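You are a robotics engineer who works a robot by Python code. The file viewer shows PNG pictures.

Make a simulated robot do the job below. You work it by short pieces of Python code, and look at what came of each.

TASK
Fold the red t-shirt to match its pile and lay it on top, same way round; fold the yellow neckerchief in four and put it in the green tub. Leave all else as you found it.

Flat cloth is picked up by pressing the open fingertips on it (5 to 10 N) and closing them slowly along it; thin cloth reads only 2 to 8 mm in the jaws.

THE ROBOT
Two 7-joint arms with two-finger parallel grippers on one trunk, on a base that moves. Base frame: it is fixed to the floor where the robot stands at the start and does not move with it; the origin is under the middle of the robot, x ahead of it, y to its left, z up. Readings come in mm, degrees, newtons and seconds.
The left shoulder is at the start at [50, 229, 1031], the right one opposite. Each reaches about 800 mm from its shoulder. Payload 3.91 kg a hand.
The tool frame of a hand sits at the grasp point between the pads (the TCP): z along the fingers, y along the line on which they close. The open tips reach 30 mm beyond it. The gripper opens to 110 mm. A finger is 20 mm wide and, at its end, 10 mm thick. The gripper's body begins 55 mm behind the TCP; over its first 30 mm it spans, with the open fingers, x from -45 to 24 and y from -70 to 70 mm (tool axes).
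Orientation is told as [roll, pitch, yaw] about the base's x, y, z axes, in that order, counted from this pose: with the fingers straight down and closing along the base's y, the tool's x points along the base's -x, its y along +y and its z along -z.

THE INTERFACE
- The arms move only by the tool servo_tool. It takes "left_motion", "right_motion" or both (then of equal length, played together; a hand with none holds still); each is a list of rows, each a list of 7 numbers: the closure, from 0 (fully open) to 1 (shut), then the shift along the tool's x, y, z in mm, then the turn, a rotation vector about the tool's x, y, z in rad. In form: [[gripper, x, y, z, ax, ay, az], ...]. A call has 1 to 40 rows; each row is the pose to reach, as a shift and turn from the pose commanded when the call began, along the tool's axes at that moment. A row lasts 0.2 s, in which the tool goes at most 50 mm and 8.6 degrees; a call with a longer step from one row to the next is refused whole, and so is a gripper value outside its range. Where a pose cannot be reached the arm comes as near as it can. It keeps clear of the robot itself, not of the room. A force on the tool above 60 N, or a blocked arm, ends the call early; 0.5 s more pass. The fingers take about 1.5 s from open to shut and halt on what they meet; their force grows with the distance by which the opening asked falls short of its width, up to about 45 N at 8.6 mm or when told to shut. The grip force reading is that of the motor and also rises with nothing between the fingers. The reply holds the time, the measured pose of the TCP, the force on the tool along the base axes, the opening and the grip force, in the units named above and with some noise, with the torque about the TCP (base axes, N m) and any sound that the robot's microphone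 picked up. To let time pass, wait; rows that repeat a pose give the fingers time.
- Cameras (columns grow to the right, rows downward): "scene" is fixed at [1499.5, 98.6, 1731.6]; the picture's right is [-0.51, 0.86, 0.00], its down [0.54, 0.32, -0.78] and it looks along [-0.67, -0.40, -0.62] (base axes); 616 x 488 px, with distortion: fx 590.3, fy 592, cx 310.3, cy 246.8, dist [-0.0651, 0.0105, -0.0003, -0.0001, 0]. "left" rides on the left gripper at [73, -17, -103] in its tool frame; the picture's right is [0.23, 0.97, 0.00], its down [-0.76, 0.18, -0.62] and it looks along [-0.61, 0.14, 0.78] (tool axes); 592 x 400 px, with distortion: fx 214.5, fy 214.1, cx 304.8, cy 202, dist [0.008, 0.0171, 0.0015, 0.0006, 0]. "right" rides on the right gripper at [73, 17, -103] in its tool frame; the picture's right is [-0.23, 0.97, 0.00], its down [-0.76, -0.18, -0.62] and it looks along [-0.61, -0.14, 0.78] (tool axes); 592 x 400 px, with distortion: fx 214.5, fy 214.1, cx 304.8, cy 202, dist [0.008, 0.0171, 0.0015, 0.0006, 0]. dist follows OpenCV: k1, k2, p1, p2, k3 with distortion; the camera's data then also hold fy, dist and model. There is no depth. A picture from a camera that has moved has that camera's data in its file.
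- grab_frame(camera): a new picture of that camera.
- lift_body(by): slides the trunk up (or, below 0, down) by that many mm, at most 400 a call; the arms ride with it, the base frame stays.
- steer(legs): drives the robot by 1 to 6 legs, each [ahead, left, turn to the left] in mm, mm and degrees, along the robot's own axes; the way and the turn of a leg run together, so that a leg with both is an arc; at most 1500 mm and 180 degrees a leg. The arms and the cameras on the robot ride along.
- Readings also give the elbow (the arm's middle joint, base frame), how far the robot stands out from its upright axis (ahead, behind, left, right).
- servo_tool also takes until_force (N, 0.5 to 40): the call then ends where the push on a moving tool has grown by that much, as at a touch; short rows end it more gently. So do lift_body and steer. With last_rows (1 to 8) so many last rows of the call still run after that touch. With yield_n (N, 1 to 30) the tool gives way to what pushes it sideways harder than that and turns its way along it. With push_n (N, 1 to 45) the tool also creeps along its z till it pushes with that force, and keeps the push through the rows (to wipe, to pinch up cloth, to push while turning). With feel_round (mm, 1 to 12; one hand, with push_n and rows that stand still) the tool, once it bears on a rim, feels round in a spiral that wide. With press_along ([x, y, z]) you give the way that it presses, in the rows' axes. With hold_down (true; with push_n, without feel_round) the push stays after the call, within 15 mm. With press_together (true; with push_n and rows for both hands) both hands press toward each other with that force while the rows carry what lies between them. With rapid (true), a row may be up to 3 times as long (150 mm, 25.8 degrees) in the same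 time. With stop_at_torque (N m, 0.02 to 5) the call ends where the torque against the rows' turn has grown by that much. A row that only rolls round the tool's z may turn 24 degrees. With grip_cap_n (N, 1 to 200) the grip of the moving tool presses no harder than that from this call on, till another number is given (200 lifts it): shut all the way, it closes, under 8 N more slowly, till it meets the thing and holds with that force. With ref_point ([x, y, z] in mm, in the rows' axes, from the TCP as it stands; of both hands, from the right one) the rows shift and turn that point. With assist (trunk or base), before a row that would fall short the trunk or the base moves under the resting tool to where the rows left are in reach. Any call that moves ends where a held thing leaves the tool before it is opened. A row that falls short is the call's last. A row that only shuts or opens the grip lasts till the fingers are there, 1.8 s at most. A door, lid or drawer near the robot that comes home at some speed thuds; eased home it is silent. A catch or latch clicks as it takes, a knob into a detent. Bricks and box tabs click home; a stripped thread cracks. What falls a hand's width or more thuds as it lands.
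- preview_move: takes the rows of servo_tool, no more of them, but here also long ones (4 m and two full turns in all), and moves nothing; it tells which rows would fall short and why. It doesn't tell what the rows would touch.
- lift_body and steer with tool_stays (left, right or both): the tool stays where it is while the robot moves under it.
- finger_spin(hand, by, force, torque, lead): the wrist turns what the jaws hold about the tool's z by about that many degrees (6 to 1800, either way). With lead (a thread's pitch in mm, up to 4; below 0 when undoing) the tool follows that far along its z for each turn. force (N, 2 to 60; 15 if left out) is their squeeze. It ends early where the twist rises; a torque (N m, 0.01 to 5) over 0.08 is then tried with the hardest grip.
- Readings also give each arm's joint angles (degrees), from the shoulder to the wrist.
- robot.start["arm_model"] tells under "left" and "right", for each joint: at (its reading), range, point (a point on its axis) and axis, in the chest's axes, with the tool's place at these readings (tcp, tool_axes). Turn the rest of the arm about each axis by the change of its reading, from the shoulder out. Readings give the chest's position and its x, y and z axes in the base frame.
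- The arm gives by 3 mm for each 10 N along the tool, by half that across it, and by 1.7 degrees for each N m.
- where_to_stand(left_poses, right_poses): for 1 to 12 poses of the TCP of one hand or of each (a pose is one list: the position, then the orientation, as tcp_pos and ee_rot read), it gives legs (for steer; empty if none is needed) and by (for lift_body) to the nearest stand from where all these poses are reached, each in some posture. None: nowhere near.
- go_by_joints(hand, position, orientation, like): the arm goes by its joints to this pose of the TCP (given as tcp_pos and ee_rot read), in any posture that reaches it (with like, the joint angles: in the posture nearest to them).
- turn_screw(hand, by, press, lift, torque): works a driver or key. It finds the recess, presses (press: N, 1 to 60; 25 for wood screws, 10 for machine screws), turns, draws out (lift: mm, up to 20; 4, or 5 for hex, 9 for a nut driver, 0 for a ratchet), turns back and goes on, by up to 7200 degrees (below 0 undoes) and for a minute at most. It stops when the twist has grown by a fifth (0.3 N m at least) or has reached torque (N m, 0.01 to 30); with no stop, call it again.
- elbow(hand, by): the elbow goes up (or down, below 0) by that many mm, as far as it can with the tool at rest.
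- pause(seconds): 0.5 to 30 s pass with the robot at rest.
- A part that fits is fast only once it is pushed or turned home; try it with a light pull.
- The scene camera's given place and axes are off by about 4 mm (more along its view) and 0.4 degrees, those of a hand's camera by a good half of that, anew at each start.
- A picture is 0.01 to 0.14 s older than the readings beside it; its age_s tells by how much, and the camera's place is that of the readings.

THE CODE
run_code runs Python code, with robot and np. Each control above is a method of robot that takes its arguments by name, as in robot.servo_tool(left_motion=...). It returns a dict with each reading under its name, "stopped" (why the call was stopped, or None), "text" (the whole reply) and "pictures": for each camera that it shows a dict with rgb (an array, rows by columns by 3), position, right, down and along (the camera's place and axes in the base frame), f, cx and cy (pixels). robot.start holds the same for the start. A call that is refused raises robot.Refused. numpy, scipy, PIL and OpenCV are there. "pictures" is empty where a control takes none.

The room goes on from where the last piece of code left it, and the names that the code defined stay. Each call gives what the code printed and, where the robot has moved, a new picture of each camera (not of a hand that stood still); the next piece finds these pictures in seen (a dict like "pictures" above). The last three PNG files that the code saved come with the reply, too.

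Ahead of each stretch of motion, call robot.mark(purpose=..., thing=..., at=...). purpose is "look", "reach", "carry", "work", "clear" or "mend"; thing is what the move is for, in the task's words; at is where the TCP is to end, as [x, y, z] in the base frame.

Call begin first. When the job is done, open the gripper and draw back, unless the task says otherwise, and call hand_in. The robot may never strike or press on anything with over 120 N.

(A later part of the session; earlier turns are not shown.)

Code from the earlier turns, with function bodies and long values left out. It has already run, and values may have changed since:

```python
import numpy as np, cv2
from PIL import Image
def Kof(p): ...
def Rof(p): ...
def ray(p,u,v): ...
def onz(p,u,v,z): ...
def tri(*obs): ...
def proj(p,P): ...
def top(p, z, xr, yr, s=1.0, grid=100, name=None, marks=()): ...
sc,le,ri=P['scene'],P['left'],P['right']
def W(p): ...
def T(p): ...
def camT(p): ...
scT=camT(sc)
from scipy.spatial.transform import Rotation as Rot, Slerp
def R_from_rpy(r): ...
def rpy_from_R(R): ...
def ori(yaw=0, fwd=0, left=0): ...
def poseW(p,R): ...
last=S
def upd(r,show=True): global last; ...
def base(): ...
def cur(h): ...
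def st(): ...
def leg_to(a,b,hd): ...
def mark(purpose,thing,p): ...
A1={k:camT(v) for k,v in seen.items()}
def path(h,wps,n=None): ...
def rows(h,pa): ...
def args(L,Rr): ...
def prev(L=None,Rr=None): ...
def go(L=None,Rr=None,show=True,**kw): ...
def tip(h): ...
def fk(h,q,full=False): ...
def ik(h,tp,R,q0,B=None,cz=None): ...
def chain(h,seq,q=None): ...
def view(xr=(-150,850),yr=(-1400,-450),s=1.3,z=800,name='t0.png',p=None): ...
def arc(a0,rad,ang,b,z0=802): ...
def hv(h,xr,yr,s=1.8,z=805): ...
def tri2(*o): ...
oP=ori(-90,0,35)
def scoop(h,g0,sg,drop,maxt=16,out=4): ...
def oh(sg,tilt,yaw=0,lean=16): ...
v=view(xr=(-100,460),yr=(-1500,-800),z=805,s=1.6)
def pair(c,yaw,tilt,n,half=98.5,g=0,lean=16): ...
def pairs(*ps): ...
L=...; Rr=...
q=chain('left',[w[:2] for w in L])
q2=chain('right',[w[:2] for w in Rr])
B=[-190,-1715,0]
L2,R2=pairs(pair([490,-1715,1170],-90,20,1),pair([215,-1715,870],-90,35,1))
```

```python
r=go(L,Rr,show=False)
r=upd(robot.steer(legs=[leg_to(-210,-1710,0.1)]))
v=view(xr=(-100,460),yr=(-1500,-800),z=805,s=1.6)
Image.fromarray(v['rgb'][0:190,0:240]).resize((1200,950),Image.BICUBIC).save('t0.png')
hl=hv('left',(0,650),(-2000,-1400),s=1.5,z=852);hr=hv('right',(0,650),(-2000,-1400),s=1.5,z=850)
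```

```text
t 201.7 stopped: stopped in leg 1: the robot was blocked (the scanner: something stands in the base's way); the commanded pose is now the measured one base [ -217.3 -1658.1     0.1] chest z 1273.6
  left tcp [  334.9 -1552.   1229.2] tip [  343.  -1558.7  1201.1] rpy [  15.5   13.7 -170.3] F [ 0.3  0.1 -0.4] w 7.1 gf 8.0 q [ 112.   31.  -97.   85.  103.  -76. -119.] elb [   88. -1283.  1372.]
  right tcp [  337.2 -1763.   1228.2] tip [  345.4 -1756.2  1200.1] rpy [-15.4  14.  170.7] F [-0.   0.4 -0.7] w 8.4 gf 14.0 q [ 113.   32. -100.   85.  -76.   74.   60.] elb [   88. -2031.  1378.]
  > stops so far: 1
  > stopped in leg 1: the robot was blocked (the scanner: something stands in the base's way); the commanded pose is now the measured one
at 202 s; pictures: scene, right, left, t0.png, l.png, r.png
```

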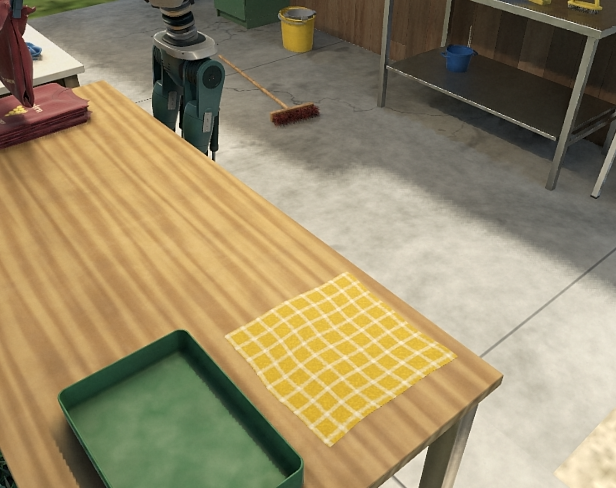

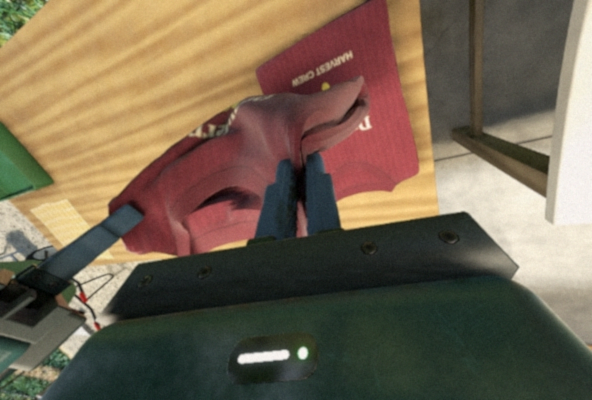

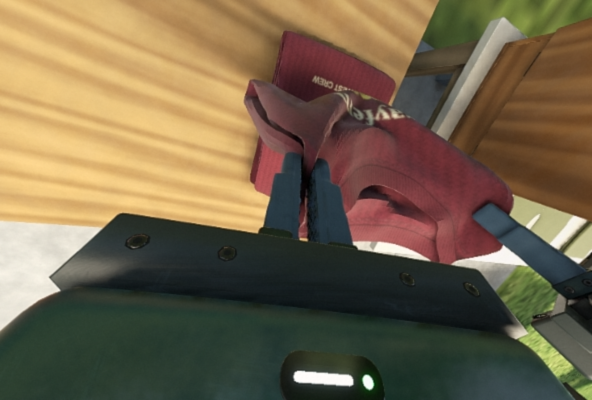

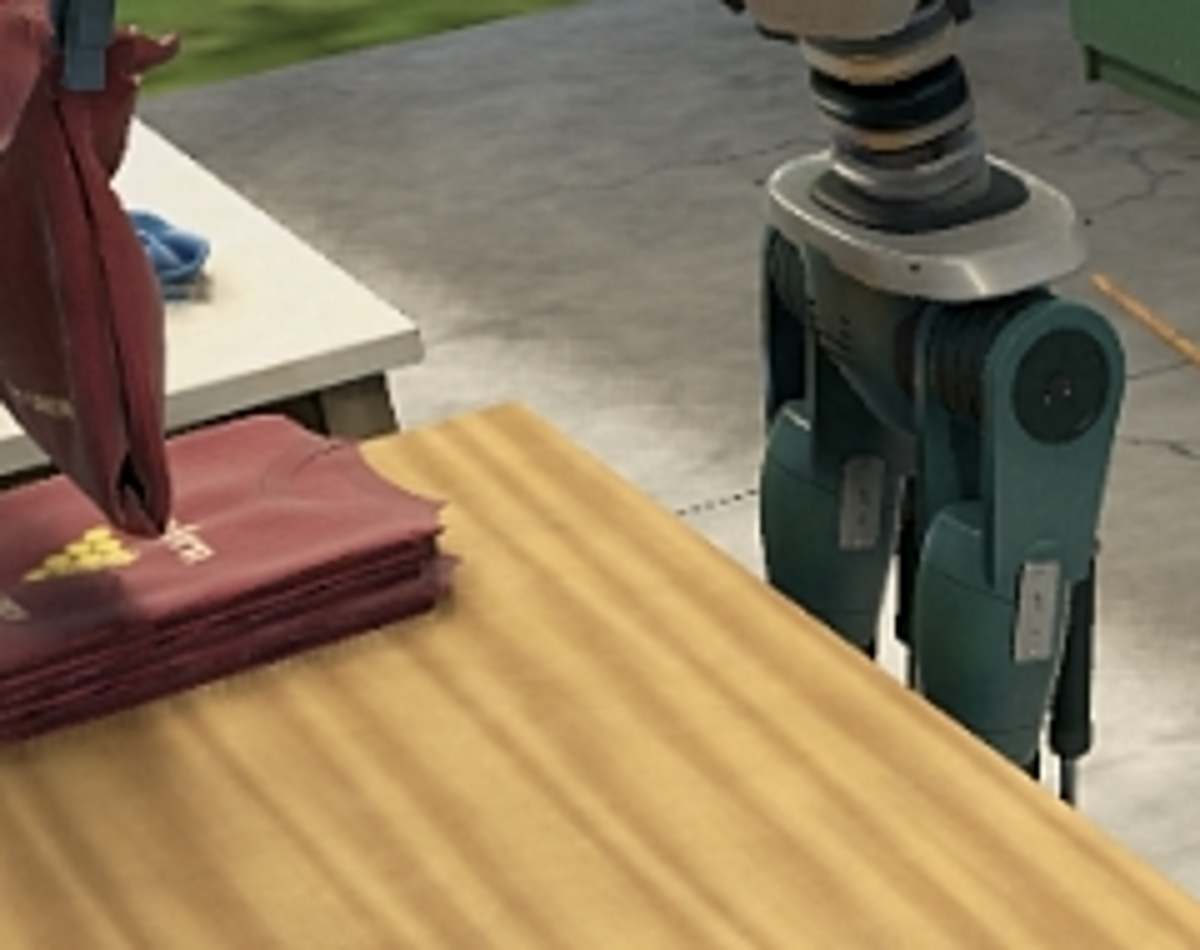

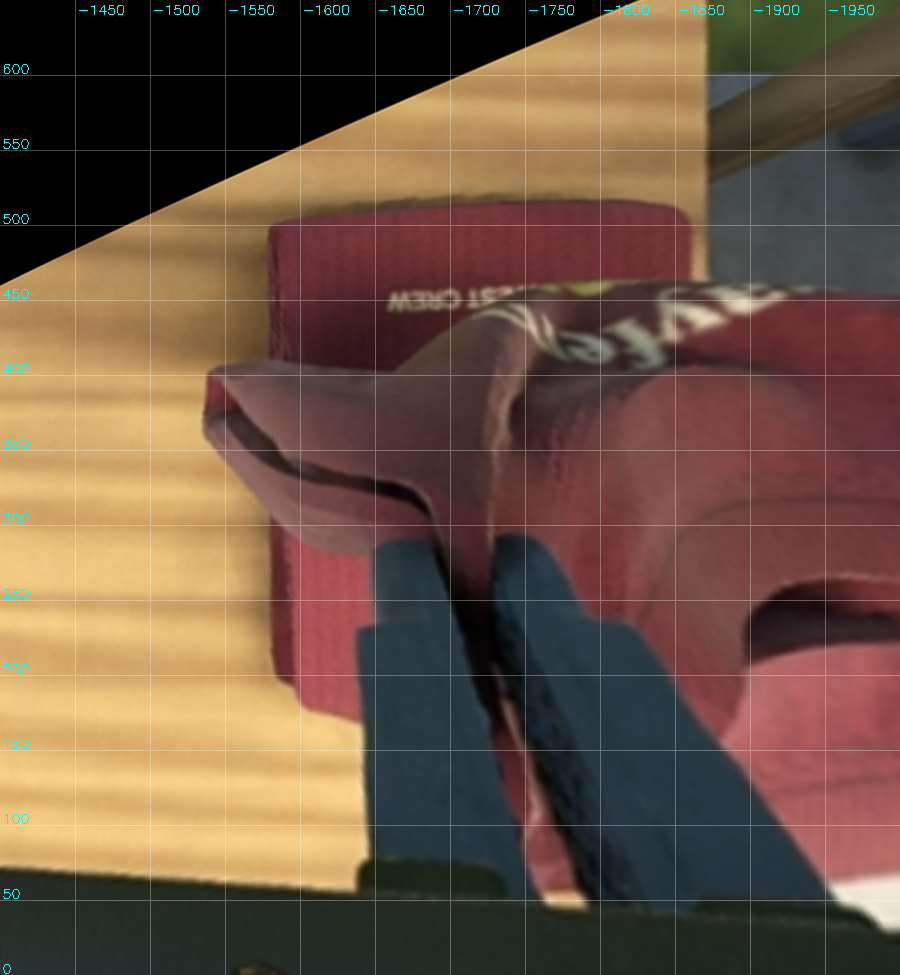

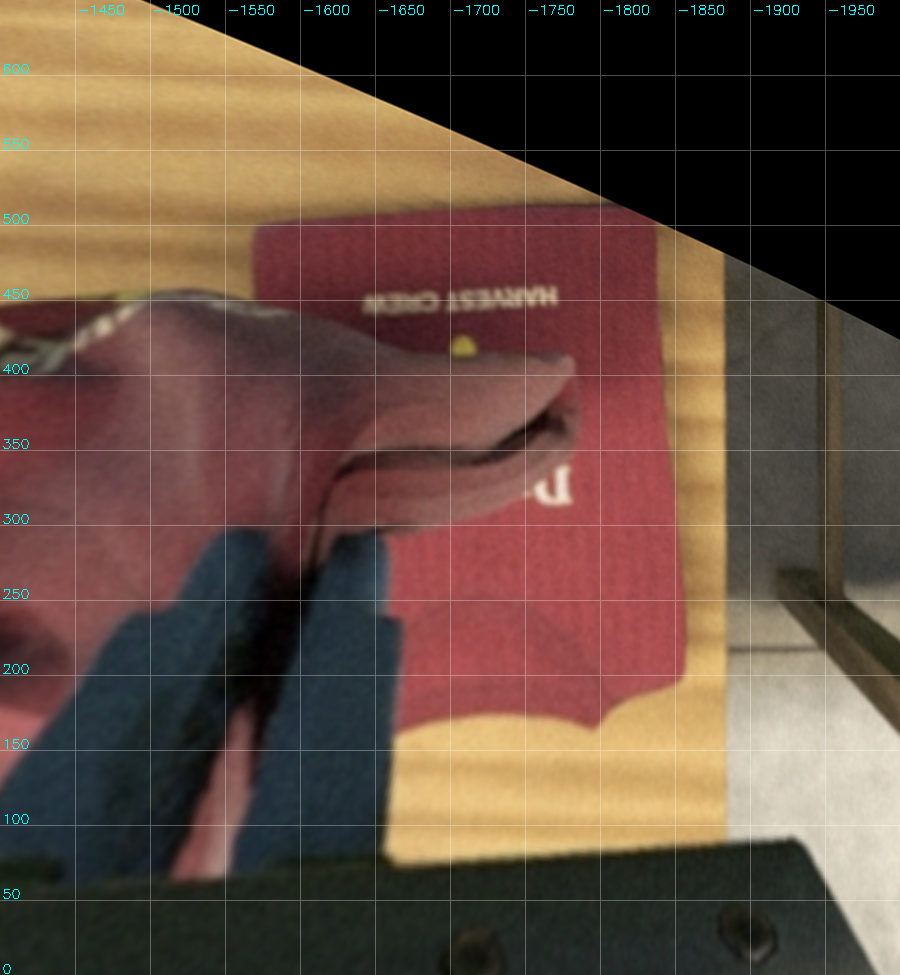

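```python
L1,R1=pairs(pair([430,-1700,1198],-89,17,4),pair([470,-1712,1175],-88.5,18,4))
L2,R2=pairs(pair([442,-1712,1138],-88.5,18,3),pair([376,-1714,1100],-88.5,18,3),pair([321,-1716,1056],-88.5,18,3),pair([275,-1718,1002],-88.5,19,3),pair([238,-1720,938],-88.5,24,3),pair([220,-1721,878],-88.5,32,4))
prev(L1+L2,R1+R2)
q=chain('left',[w[:2] for w in L1+L2]);q2=chain('right',[w[:2] for w in R1+R2])
print(tri((v,31,106),(hl,*proj(hl,[385,-1537,852])[0])))
```

```text
left_motion 27 max step 28.9 2.0
right_motion 27 max step 30.0 2.0
every row is in reach
left [  426.8 -1601.5  1198.5] err 0.0 [ 106.   14.  -96.   55.  102.  -75. -131.] elb [  126. -1373.  1358.]
left [  465.9 -1613.6  1175.5] err 0.0 [ 102.    5.  -95.   37.  101.  -74. -139.] elb [  136. -1423.  1337.]
left [  437.9 -1613.6  1138.5] err 0.0 [ 100.   13.  -96.   55.   97.  -70. -129.] elb [  134. -1379.  1325.]
left [  371.9 -1615.6  1100.5] err 0.0 [  99.   22.  -98.   80.   89.  -66. -112.] elb [  123. -1328.  1317.]
left [  316.9 -1617.6  1056.5] err 0.0 [  96.   27. -100.   95.   81.  -63. -100.] elb [  115. -1303.  1300.]
left [  270.9 -1619.6  1002.5] err 0.0 [  90.   30. -103.  106.   68.  -61.  -88.] elb [  111. -1292.  1269.]
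left [  233.9 -1621.6   938.5] err 0.0 [  79.   30. -105.  112.   46.  -62.  -76.] elb [  104. -1289.  1217.]
left [  215.9 -1622.6   878.5] err 0.0 [  67.   29. -108.  112.   22.  -64.  -68.] elb [   87. -1293.  1159.]
right [  433.2 -1798.5  1197.5] err 0.0 [107.  24. -98.  58. -74.  75.  39.] elb [  112. -1996.  1357.]
right [  474.1 -1810.4  1174.5] err 0.0 [103.  18. -97.  41. -74.  75.  29.] elb [  128. -1963.  1337.]
right [  446.1 -1810.4  1137.5] err 0.0 [101.  26. -98.  59. -78.  69.  37.] elb [  116. -2005.  1325.]
right [  380.1 -1812.4  1099.5] err 0.0 [ 100.   38. -100.   83.  -85.   64.   51.] elb [   87. -2061.  1315.]
right [  325.1 -1814.4  1055.5] err 0.0 [  97.   45. -102.   99.  -94.   60.   61.] elb [   65. -2092.  1297.]
right [  279.1 -1816.4  1001.5] err 0.0 [  90.   50. -104.  110. -106.   56.   70.] elb [   47. -2112.  1270.]
right [  242.1 -1818.4   937.5] err 0.0 [  78.   54. -104.  117. -129.   51.   82.] elb [   28. -2125.  1228.]
right [  224.1 -1819.4   877.5] err 0.0 [  61.   54. -100.  117. -156.   48.   93.] elb [    3. -2127.  1174.]
(array([  381.3, -1530. ,   940.7]), [1.9, 1.9])
at 202 s; pictures: scene
```

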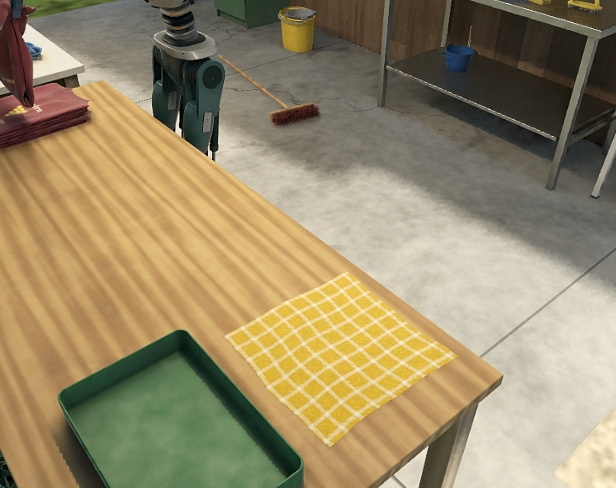

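```python
La,Ra=pairs(pair([430,-1700,1195],-89,17,4),pair([470,-1712,1158],-88.5,18,4))
r=go(La,Ra)
hl=hv('left',(100,700),(-2000,-1400),s=1.5,z=858);hr=hv('right',(100,700),(-2000,-1400),s=1.5,z=858)
```

```text
t 204.0 stopped: None base [ -217.3 -1658.1     0.1] chest z 1273.5
  left tcp [  455.6 -1608.   1186.1] tip [  465.3 -1614.6  1158.5] rpy [  16.1   16.7 -169.1] F [ 0.3  0.2 -0.5] w 7.1 gf 8.4 q [ 101.    6.  -97.   41.  102.  -72. -137.] elb [  136. -1414.  1332.]
  right tcp [  464.5 -1817.3  1184.5] tip [  473.9 -1810.3  1156.9] rpy [-15.8  16.7 171.8] F [-0.4  0.4 -0.5] w 8.4 gf 14.0 q [102.  20. -98.  45. -75.  72.  31.] elb [  127. -1971.  1331.]
  > left joints allow a turn about the tool's z of: [30.0, -310.0]
  > right joints allow a turn about the tool's z of: [140.0, -200.0]
  > stops so far: 1
at 205 s; pictures: scene, right, left, l.png, r.png
```

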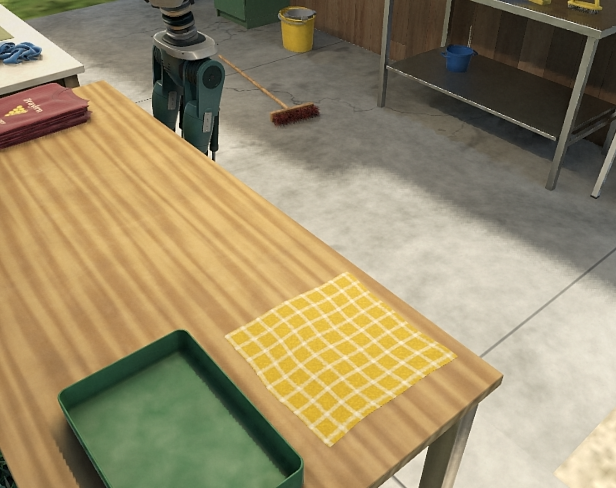

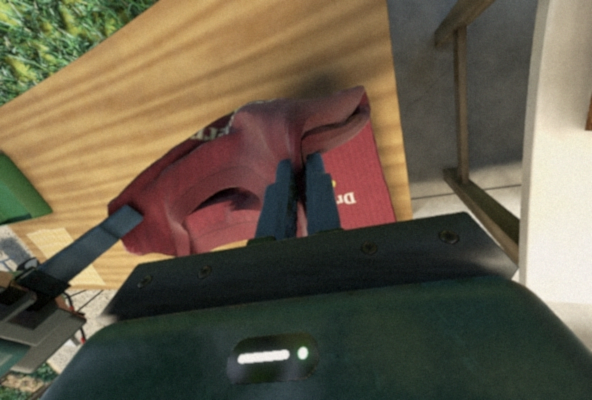

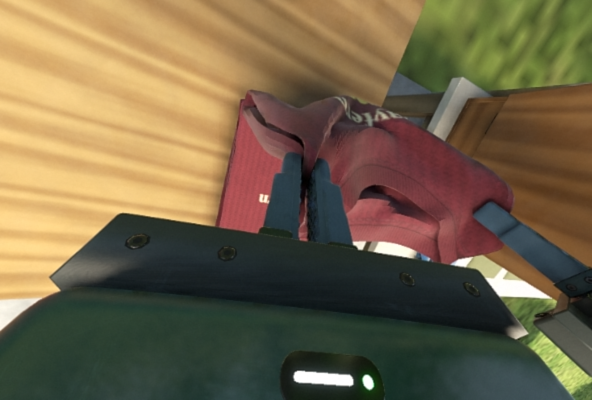

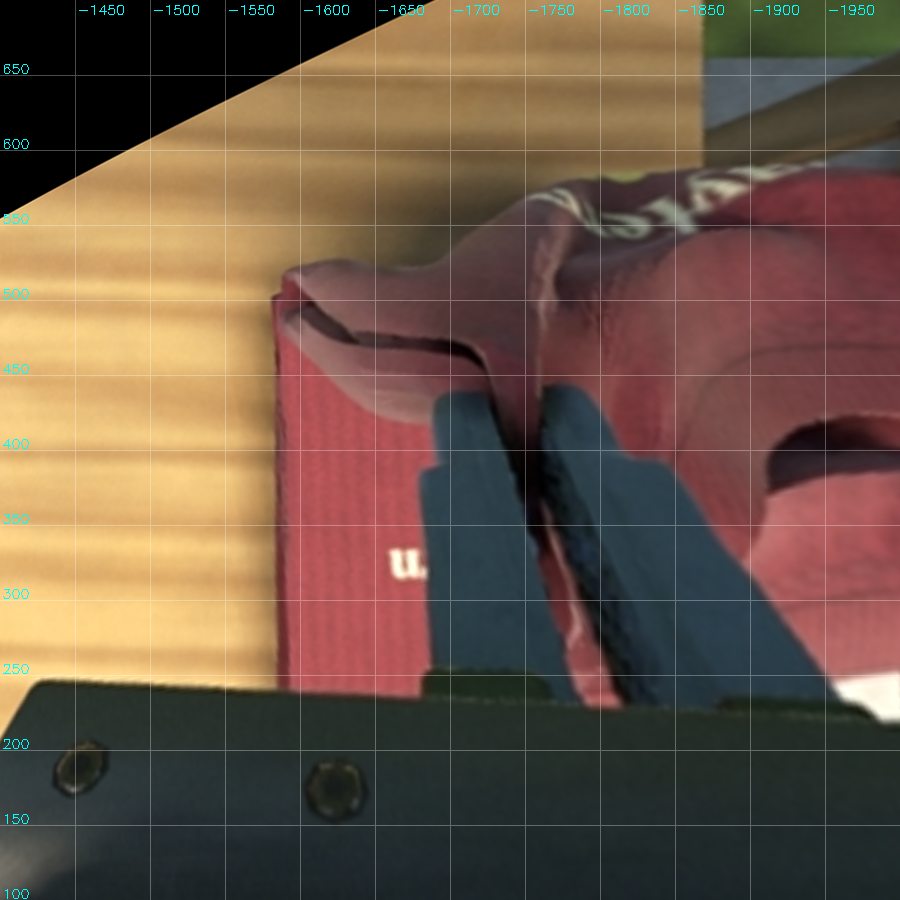

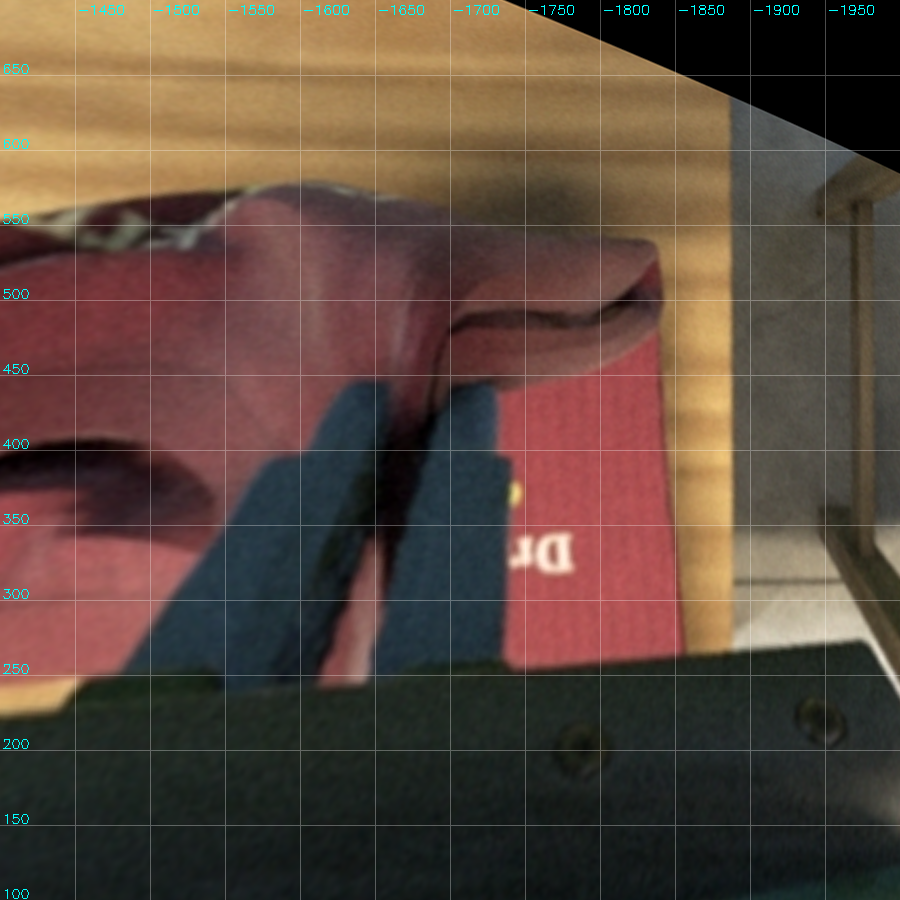

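```python
L2,R2=pairs(pair([458,-1712,1134],-88.5,18,2),pair([392,-1714,1094],-88.5,18,4),pair([325,-1716,1048],-88.5,18,3),pair([277,-1718,998],-88.5,19,3),pair([245,-1720,945],-88.5,24,3))
r=go(L2,R2)
hl=hv('left',(50,650),(-2000,-1400),s=1.5,z=865);hr=hv('right',(50,650),(-2000,-1400),s=1.5,z=865)
v=view();Image.fromarray(v['rgb'][20:170,0:160]).resize((1120,1050),Image.BICUBIC).save('t0.png')
```

```text
t 208.4 stopped: None base [ -217.2 -1658.1     0.1] chest z 1272.7
  left tcp [  228.8 -1613.8   971.6] tip [  241.3 -1620.3   945.1] rpy [  17.1   22.5 -168.6] F [0.6 0.3 0.2] w 6.8 gf 8.3 q [  91.   27. -117.  112.   50.  -54.  -69.] elb [  116. -1304.  1269.]
  right tcp [  237.3 -1826.1   971.5] tip [  249.5 -1818.9   945.1] rpy [-17.3  22.8 171.7] F [-0.7  0.4 -0.2] w 8.4 gf 14.0 q [  90.   52. -117.  117. -127.   46.   87.] elb [   41. -2118.  1264.]
  > left joints allow a turn about the tool's z of: [130.0, -310.0]
  > right joints allow a turn about the tool's z of: [100.0, -280.0]
  > stops so far: 1
at 210 s; pictures: scene, right, left, l.png, r.png, t0.png
```

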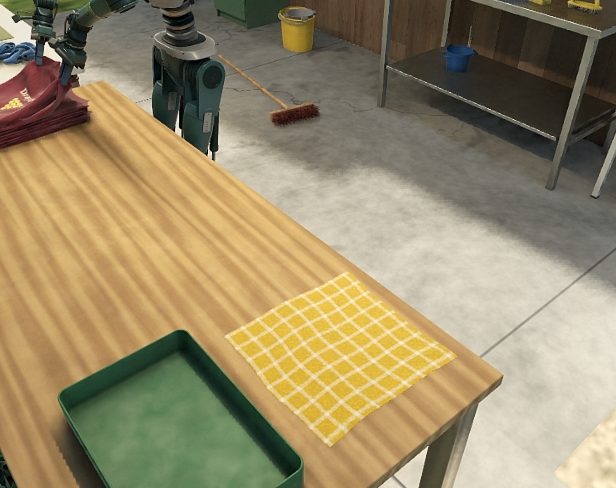

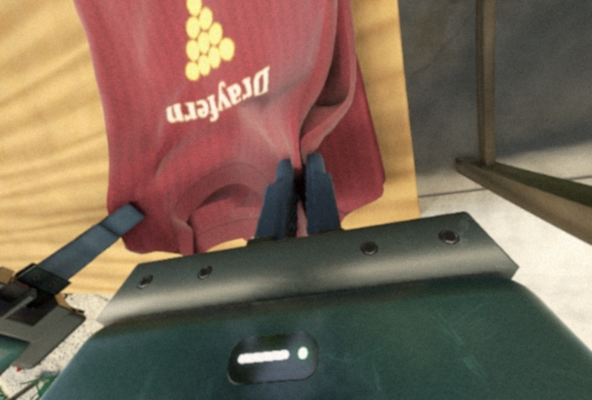

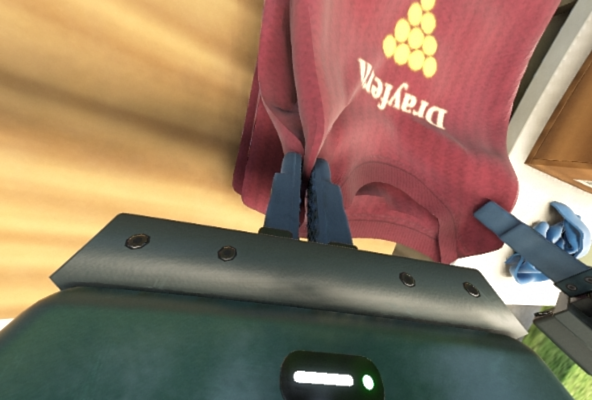

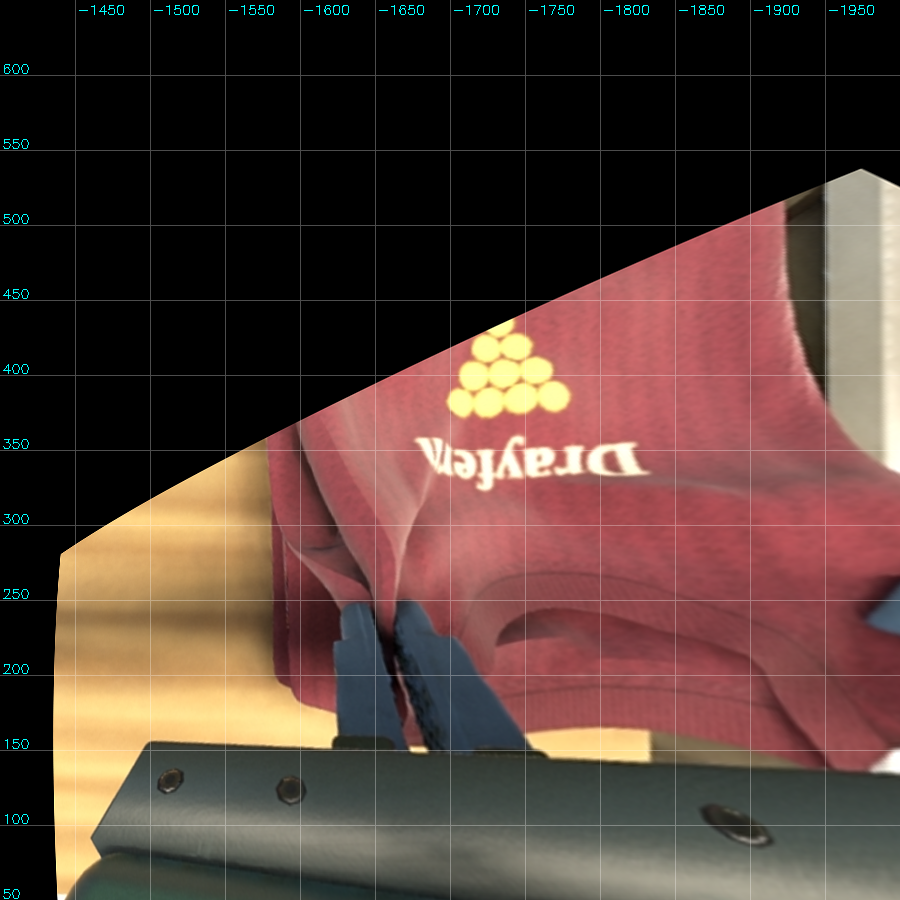

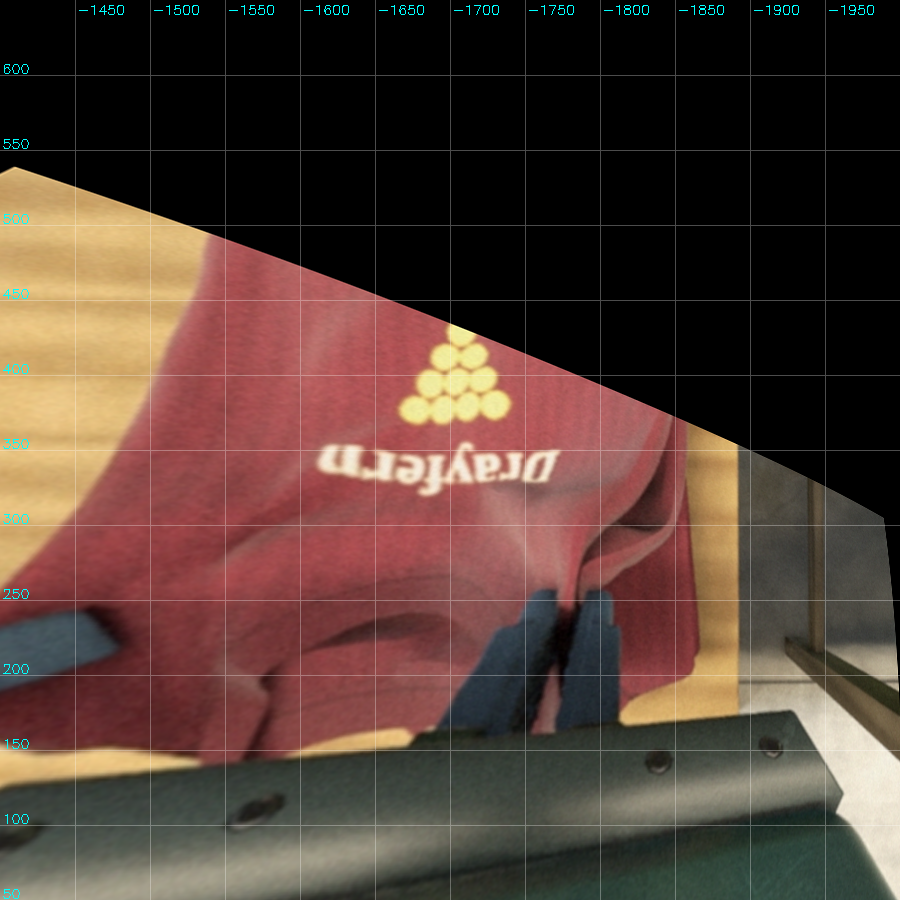

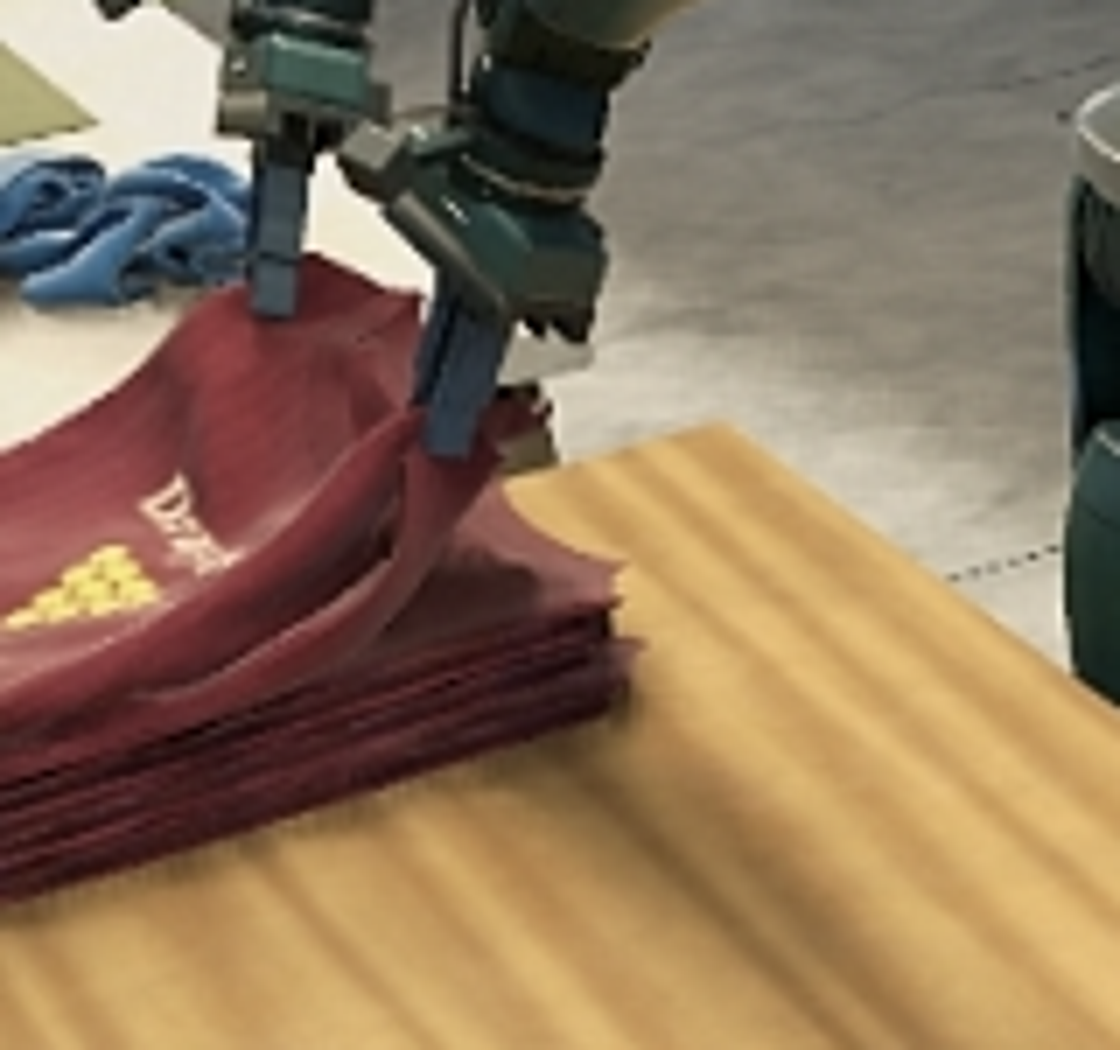

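```python
L2,R2=pairs(pair([227,-1722,908],-88.5,28,2),pair([218,-1723,878],-88.5,33,3))
prev(L2,R2);r=go(L2,R2)
mark('clear','red t-shirt',[190,-1850,1000])
def rel(h,sg,g):
    p=tip(h);R=cur(h)[1];d=sg*R[:,1]*(g-8)/2;d[2]=2
    return [(p+d,R,g,6)]
Lr,Rr=rel('left',-1,56),rel('right',1,60)
prev(Lr,Rr);r=go(Lr,Rr)
v=view();Image.fromarray(v['rgb'][20:170,0:160]).resize((1120,1050),Image.BICUBIC).save('t0.png')
```

```text
left_motion 5 max step 24.1 2.1
right_motion 5 max step 24.5 1.9
every row is in reach
t 214.5 stopped: None base [ -217.3 -1658.1     0.1] chest z 1273.7
  left tcp [  197.3 -1618.8   903.9] tip [  213.8 -1625.3   879.8] rpy [  19.1   31.6 -168. ] F [1.  0.1 2.3] w 7.1 gf 8.2 q [  78.   24. -121.  113.   22.  -61.  -55.] elb [  112. -1316.  1203.]
  right tcp [  205.  -1828.1   901.5] tip [  221.1 -1820.9   877.3] rpy [-19.   31.3 170.8] F [-0.1 -0.1  0.7] w 8.4 gf 14.7 q [  72.   53. -116.  118. -162.   45.  105.] elb [   24. -2122.  1205.]
  > left joints allow a turn about the tool's z of: [150.0, -280.0]
  > right joints allow a turn about the tool's z of: [150.0, -280.0]
  > stops so far: 1
left_motion 6 max step 3.9 0.0
right_motion 6 max step 4.2 0.0
every row is in reach
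t 216.5 stopped: None base [ -217.2 -1658.1     0.1] chest z 1273.7
  left tcp [  196.8 -1594.7   905.3] tip [  213.5 -1601.    881.2] rpy [  18.7   31.9 -168. ] F [0.7 0.6 0.4] w 56.4 gf 0.0 q [  79.   28. -122.  115.   20.  -60.  -55.] elb [  104. -1296.  1208.]
  right tcp [  205.9 -1853.8   904. ] tip [  222.  -1846.4   879.7] rpy [-19.   31.2 170.8] F [-0.3 -0.   0.2] w 59.8 gf 0.0 q [  73.   58. -116.  119. -161.   42.  101.] elb [    6. -2139.  1213.]
  > left joints allow a turn about the tool's z of: [140.0, -310.0]
  > right joints allow a turn about the tool's z of: [170.0, -280.0]
  > stops so far: 1
at 217 s; pictures: scene, right, left, t0.png
```

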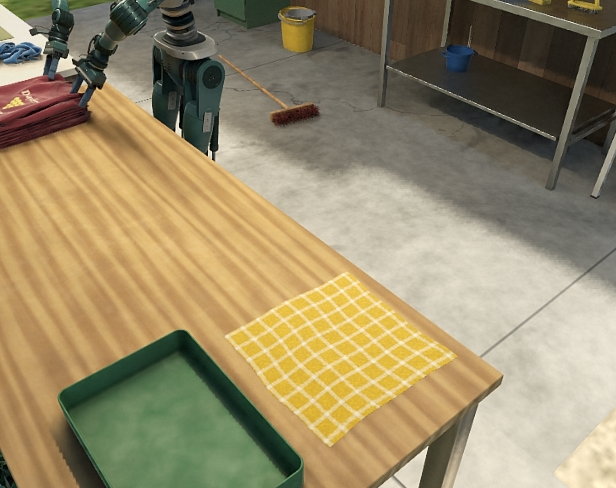

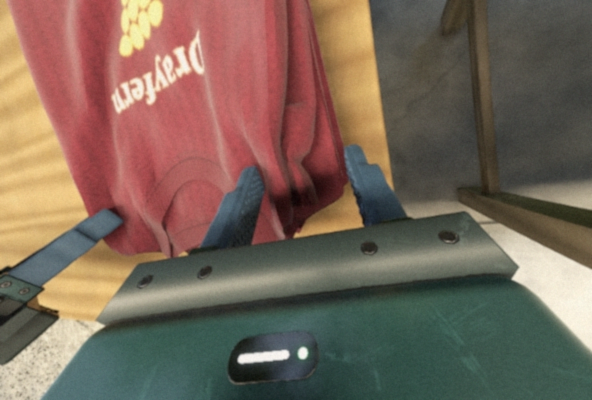

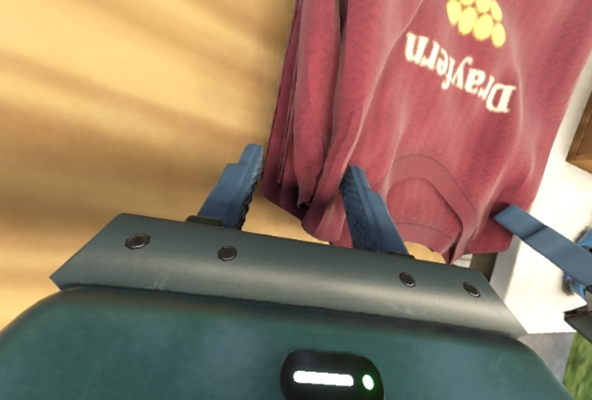

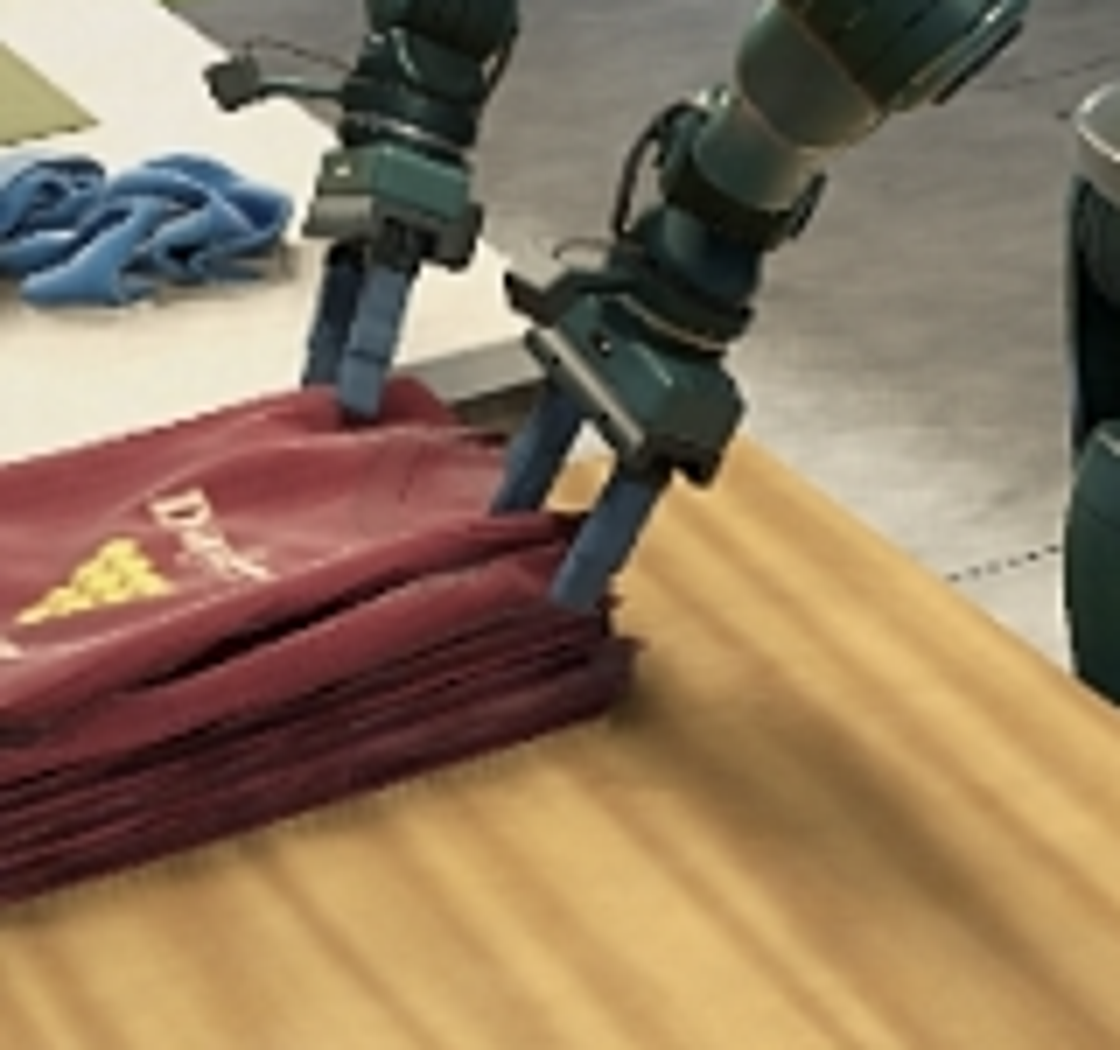

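```python
tl,tr=tip('left'),tip('right');Rl,Rq=cur('left')[1],cur('right')[1]
L=[(tl+[0,22,1],Rl,56,3),(tl+[0,42,4],Rl,56,3),(tl+[10,50,60],oh(-1,33,-88.5,10),56,3),([270,-1560,1060],oh(-1,36,-88.5,4),56,4)]
Rr=[(tr+[0,-22,1],Rq,60,3),(tr+[0,-42,4],Rq,60,3),(tr+[10,-48,60],oh(1,33,-88.5,10),60,3),([270,-1850,1060],oh(1,36,-88.5,4),60,4)]
prev(L,Rr);r=go(L,Rr)
hl=hv('left',(50,650),(-2000,-1400),s=1.5,z=872);hr=hv('right',(50,650),(-2000,-1400),s=1.5,z=872)
v=view();Image.fromarray(v['rgb'][20:170,0:160]).resize((1120,1050),Image.BICUBIC).save('t0.png')
```

```text
left_motion 13 max step 37.9 1.9
right_motion 13 max step 41.1 2.1
every row is in reach
t 222.0 stopped: None base [ -217.3 -1658.1     0.1] chest z 1274.1
  left tcp [  252.7 -1559.   1084.7] tip [  270.2 -1560.4  1060.4] rpy [   5.2   35.5 -175.7] F [0.3 0.5 0.1] w 56.4 gf 0.0 q [ 108.   32. -117.  121.   56.  -66.  -78.] elb [   91. -1276.  1351.]
  right tcp [  251.8 -1851.2  1084.7] tip [  269.4 -1849.2  1060.5] rpy [ -4.4  36.  179. ] F [-0.4  0.3  0.3] w 59.8 gf 0.1 q [  99.   56. -108.  127. -128.   65.   81.] elb [   21. -2134.  1298.]
  > left joints allow a turn about the tool's z of: [110.0, -330.0]
  > right joints allow a turn about the tool's z of: [100.0, -270.0]
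  > stops so far: 1
at 222 s; pictures: scene, right, left, l.png, r.png, t0.png
```

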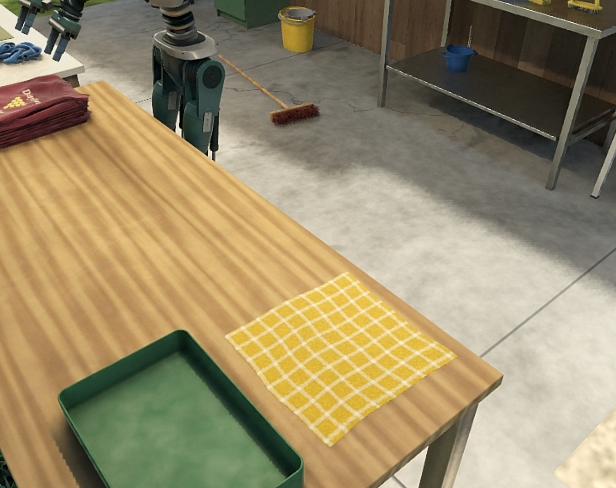

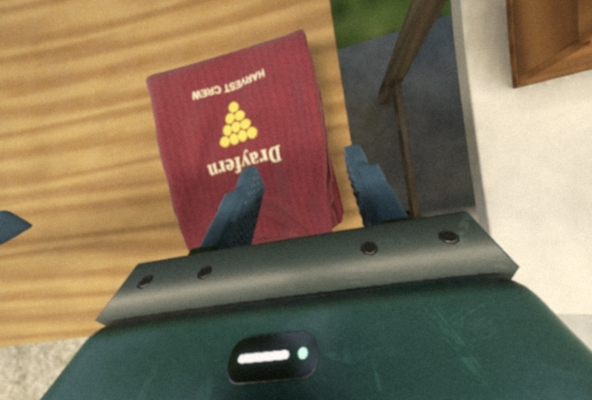

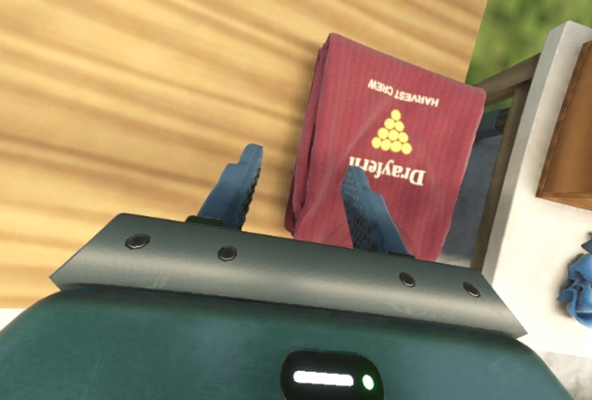

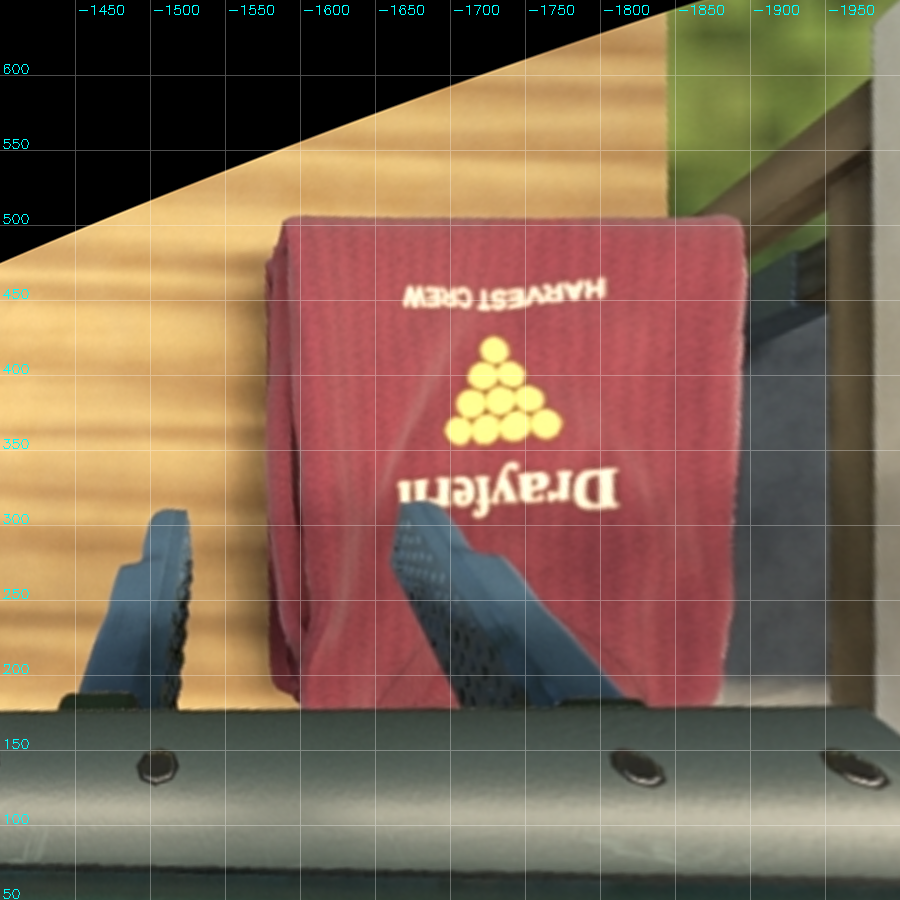

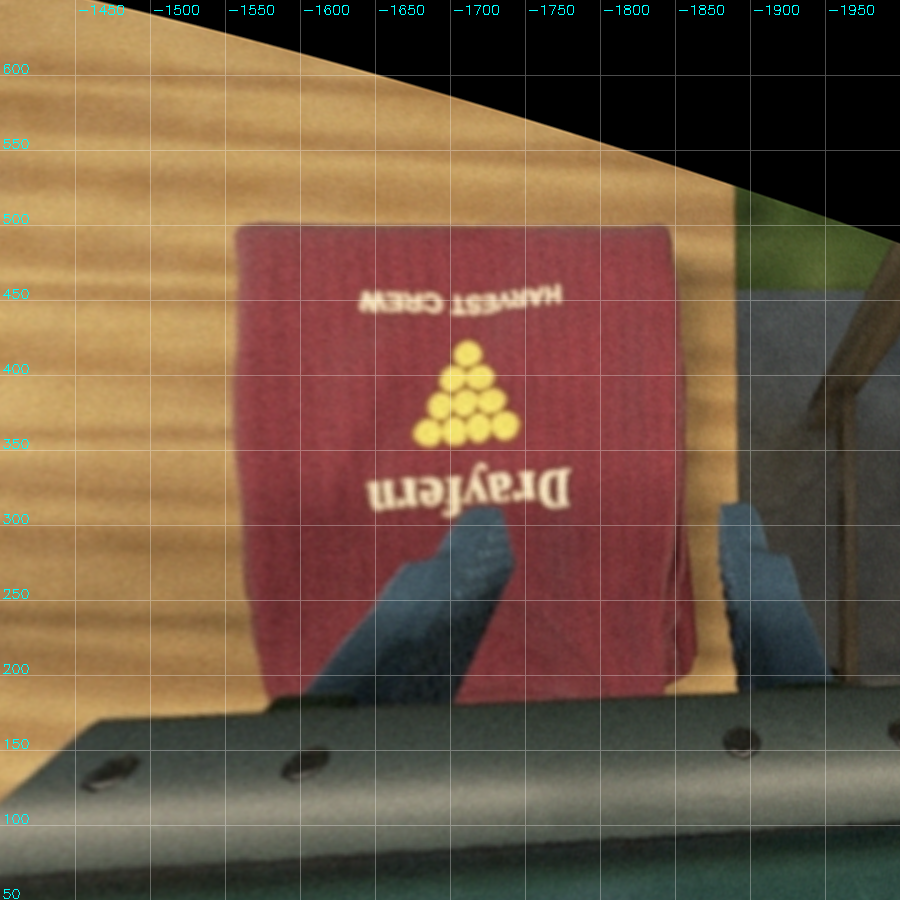

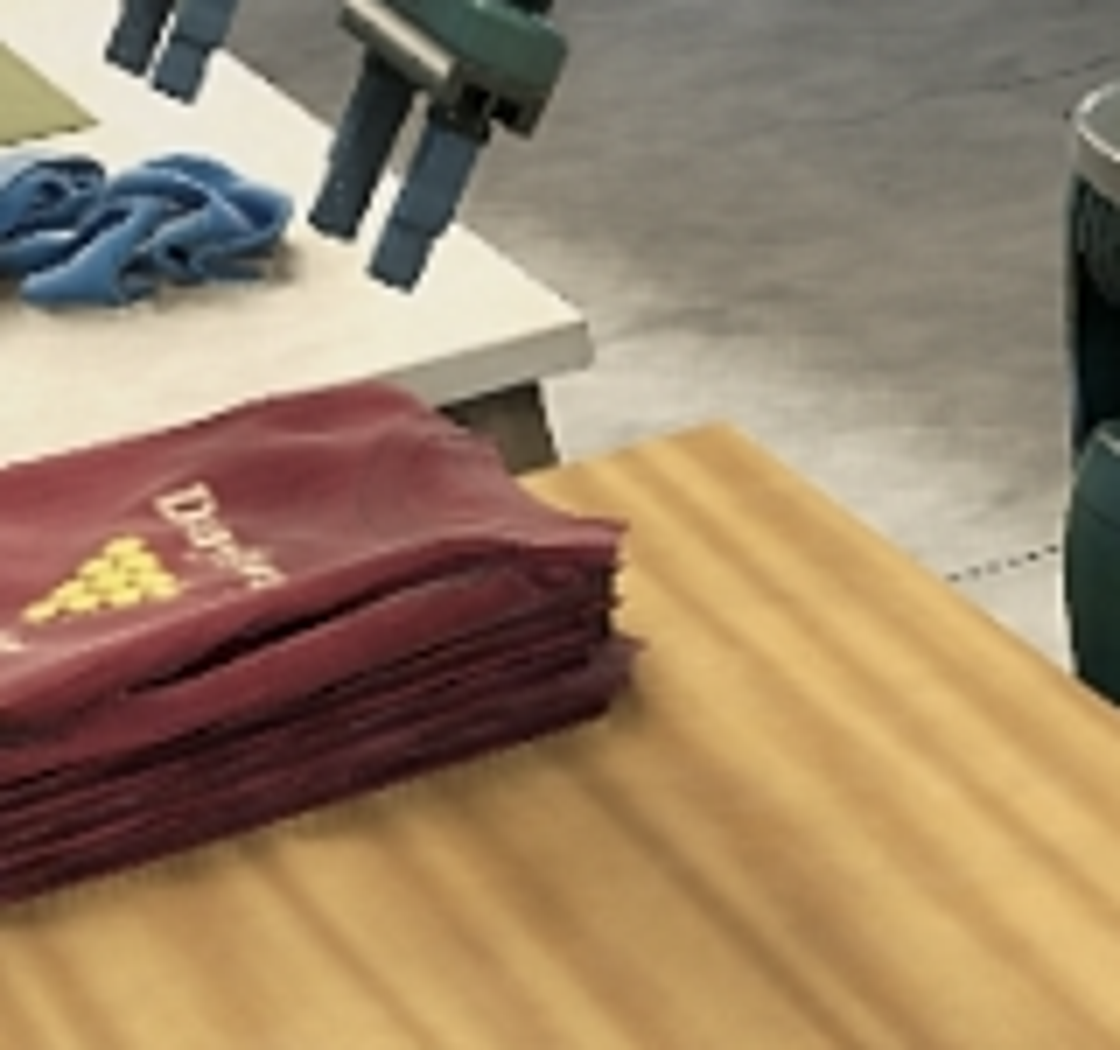

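```python
leT,riT=camT(le),camT(ri)
print('left leg',onz(leT,279,93,0),onz(leT,290,100,0),onz(riT,379,97,0),onz(riT,372,106,0))
print('right leg',onz(A1['right'],205,95,0),onz(A1['right'],214,103,0))
for z in (850,865,880):
    print(z,[onz(scT,u,v_,z).round() for u,v_ in((183,328),(304,459),(56,395))])
print('floor corner',onz(scT,179,352,801))
v=view(xr=(-50,800),yr=(-600,50),z=799,s=1.4)
print(robot.where_to_stand(left_poses=[poseW([620,-200,980],ori(0,45))],right_poses=[poseW([620,-340,980],ori(0,45))])['text'])
print(last['robot x, y, heading'])
```

```text
left leg [ 27. -98.   0.] [ 25.2 -43.1   0. ] [ 16.9 -80.4   0. ] [  58.4 -100.3    0. ]
right leg [   25.7 -1833.1     0. ] [   65.7 -1809.4     0. ]
850 [array([ 448., -474.,  850.]), array([443., -85., 850.]), array([ 718., -474.,  850.])]
865 [array([ 454., -460.,  865.]), array([449., -78., 865.]), array([ 719., -460.,  865.])]
880 [array([ 459., -447.,  880.]), array([455., -71., 880.]), array([ 720., -446.,  880.])]
floor corner [ 470.8 -464.9  801. ]
legs: None
by: None
[-112.6, -1445.6, -19.6]
at 222 s; pictures: scene, t0.png
```

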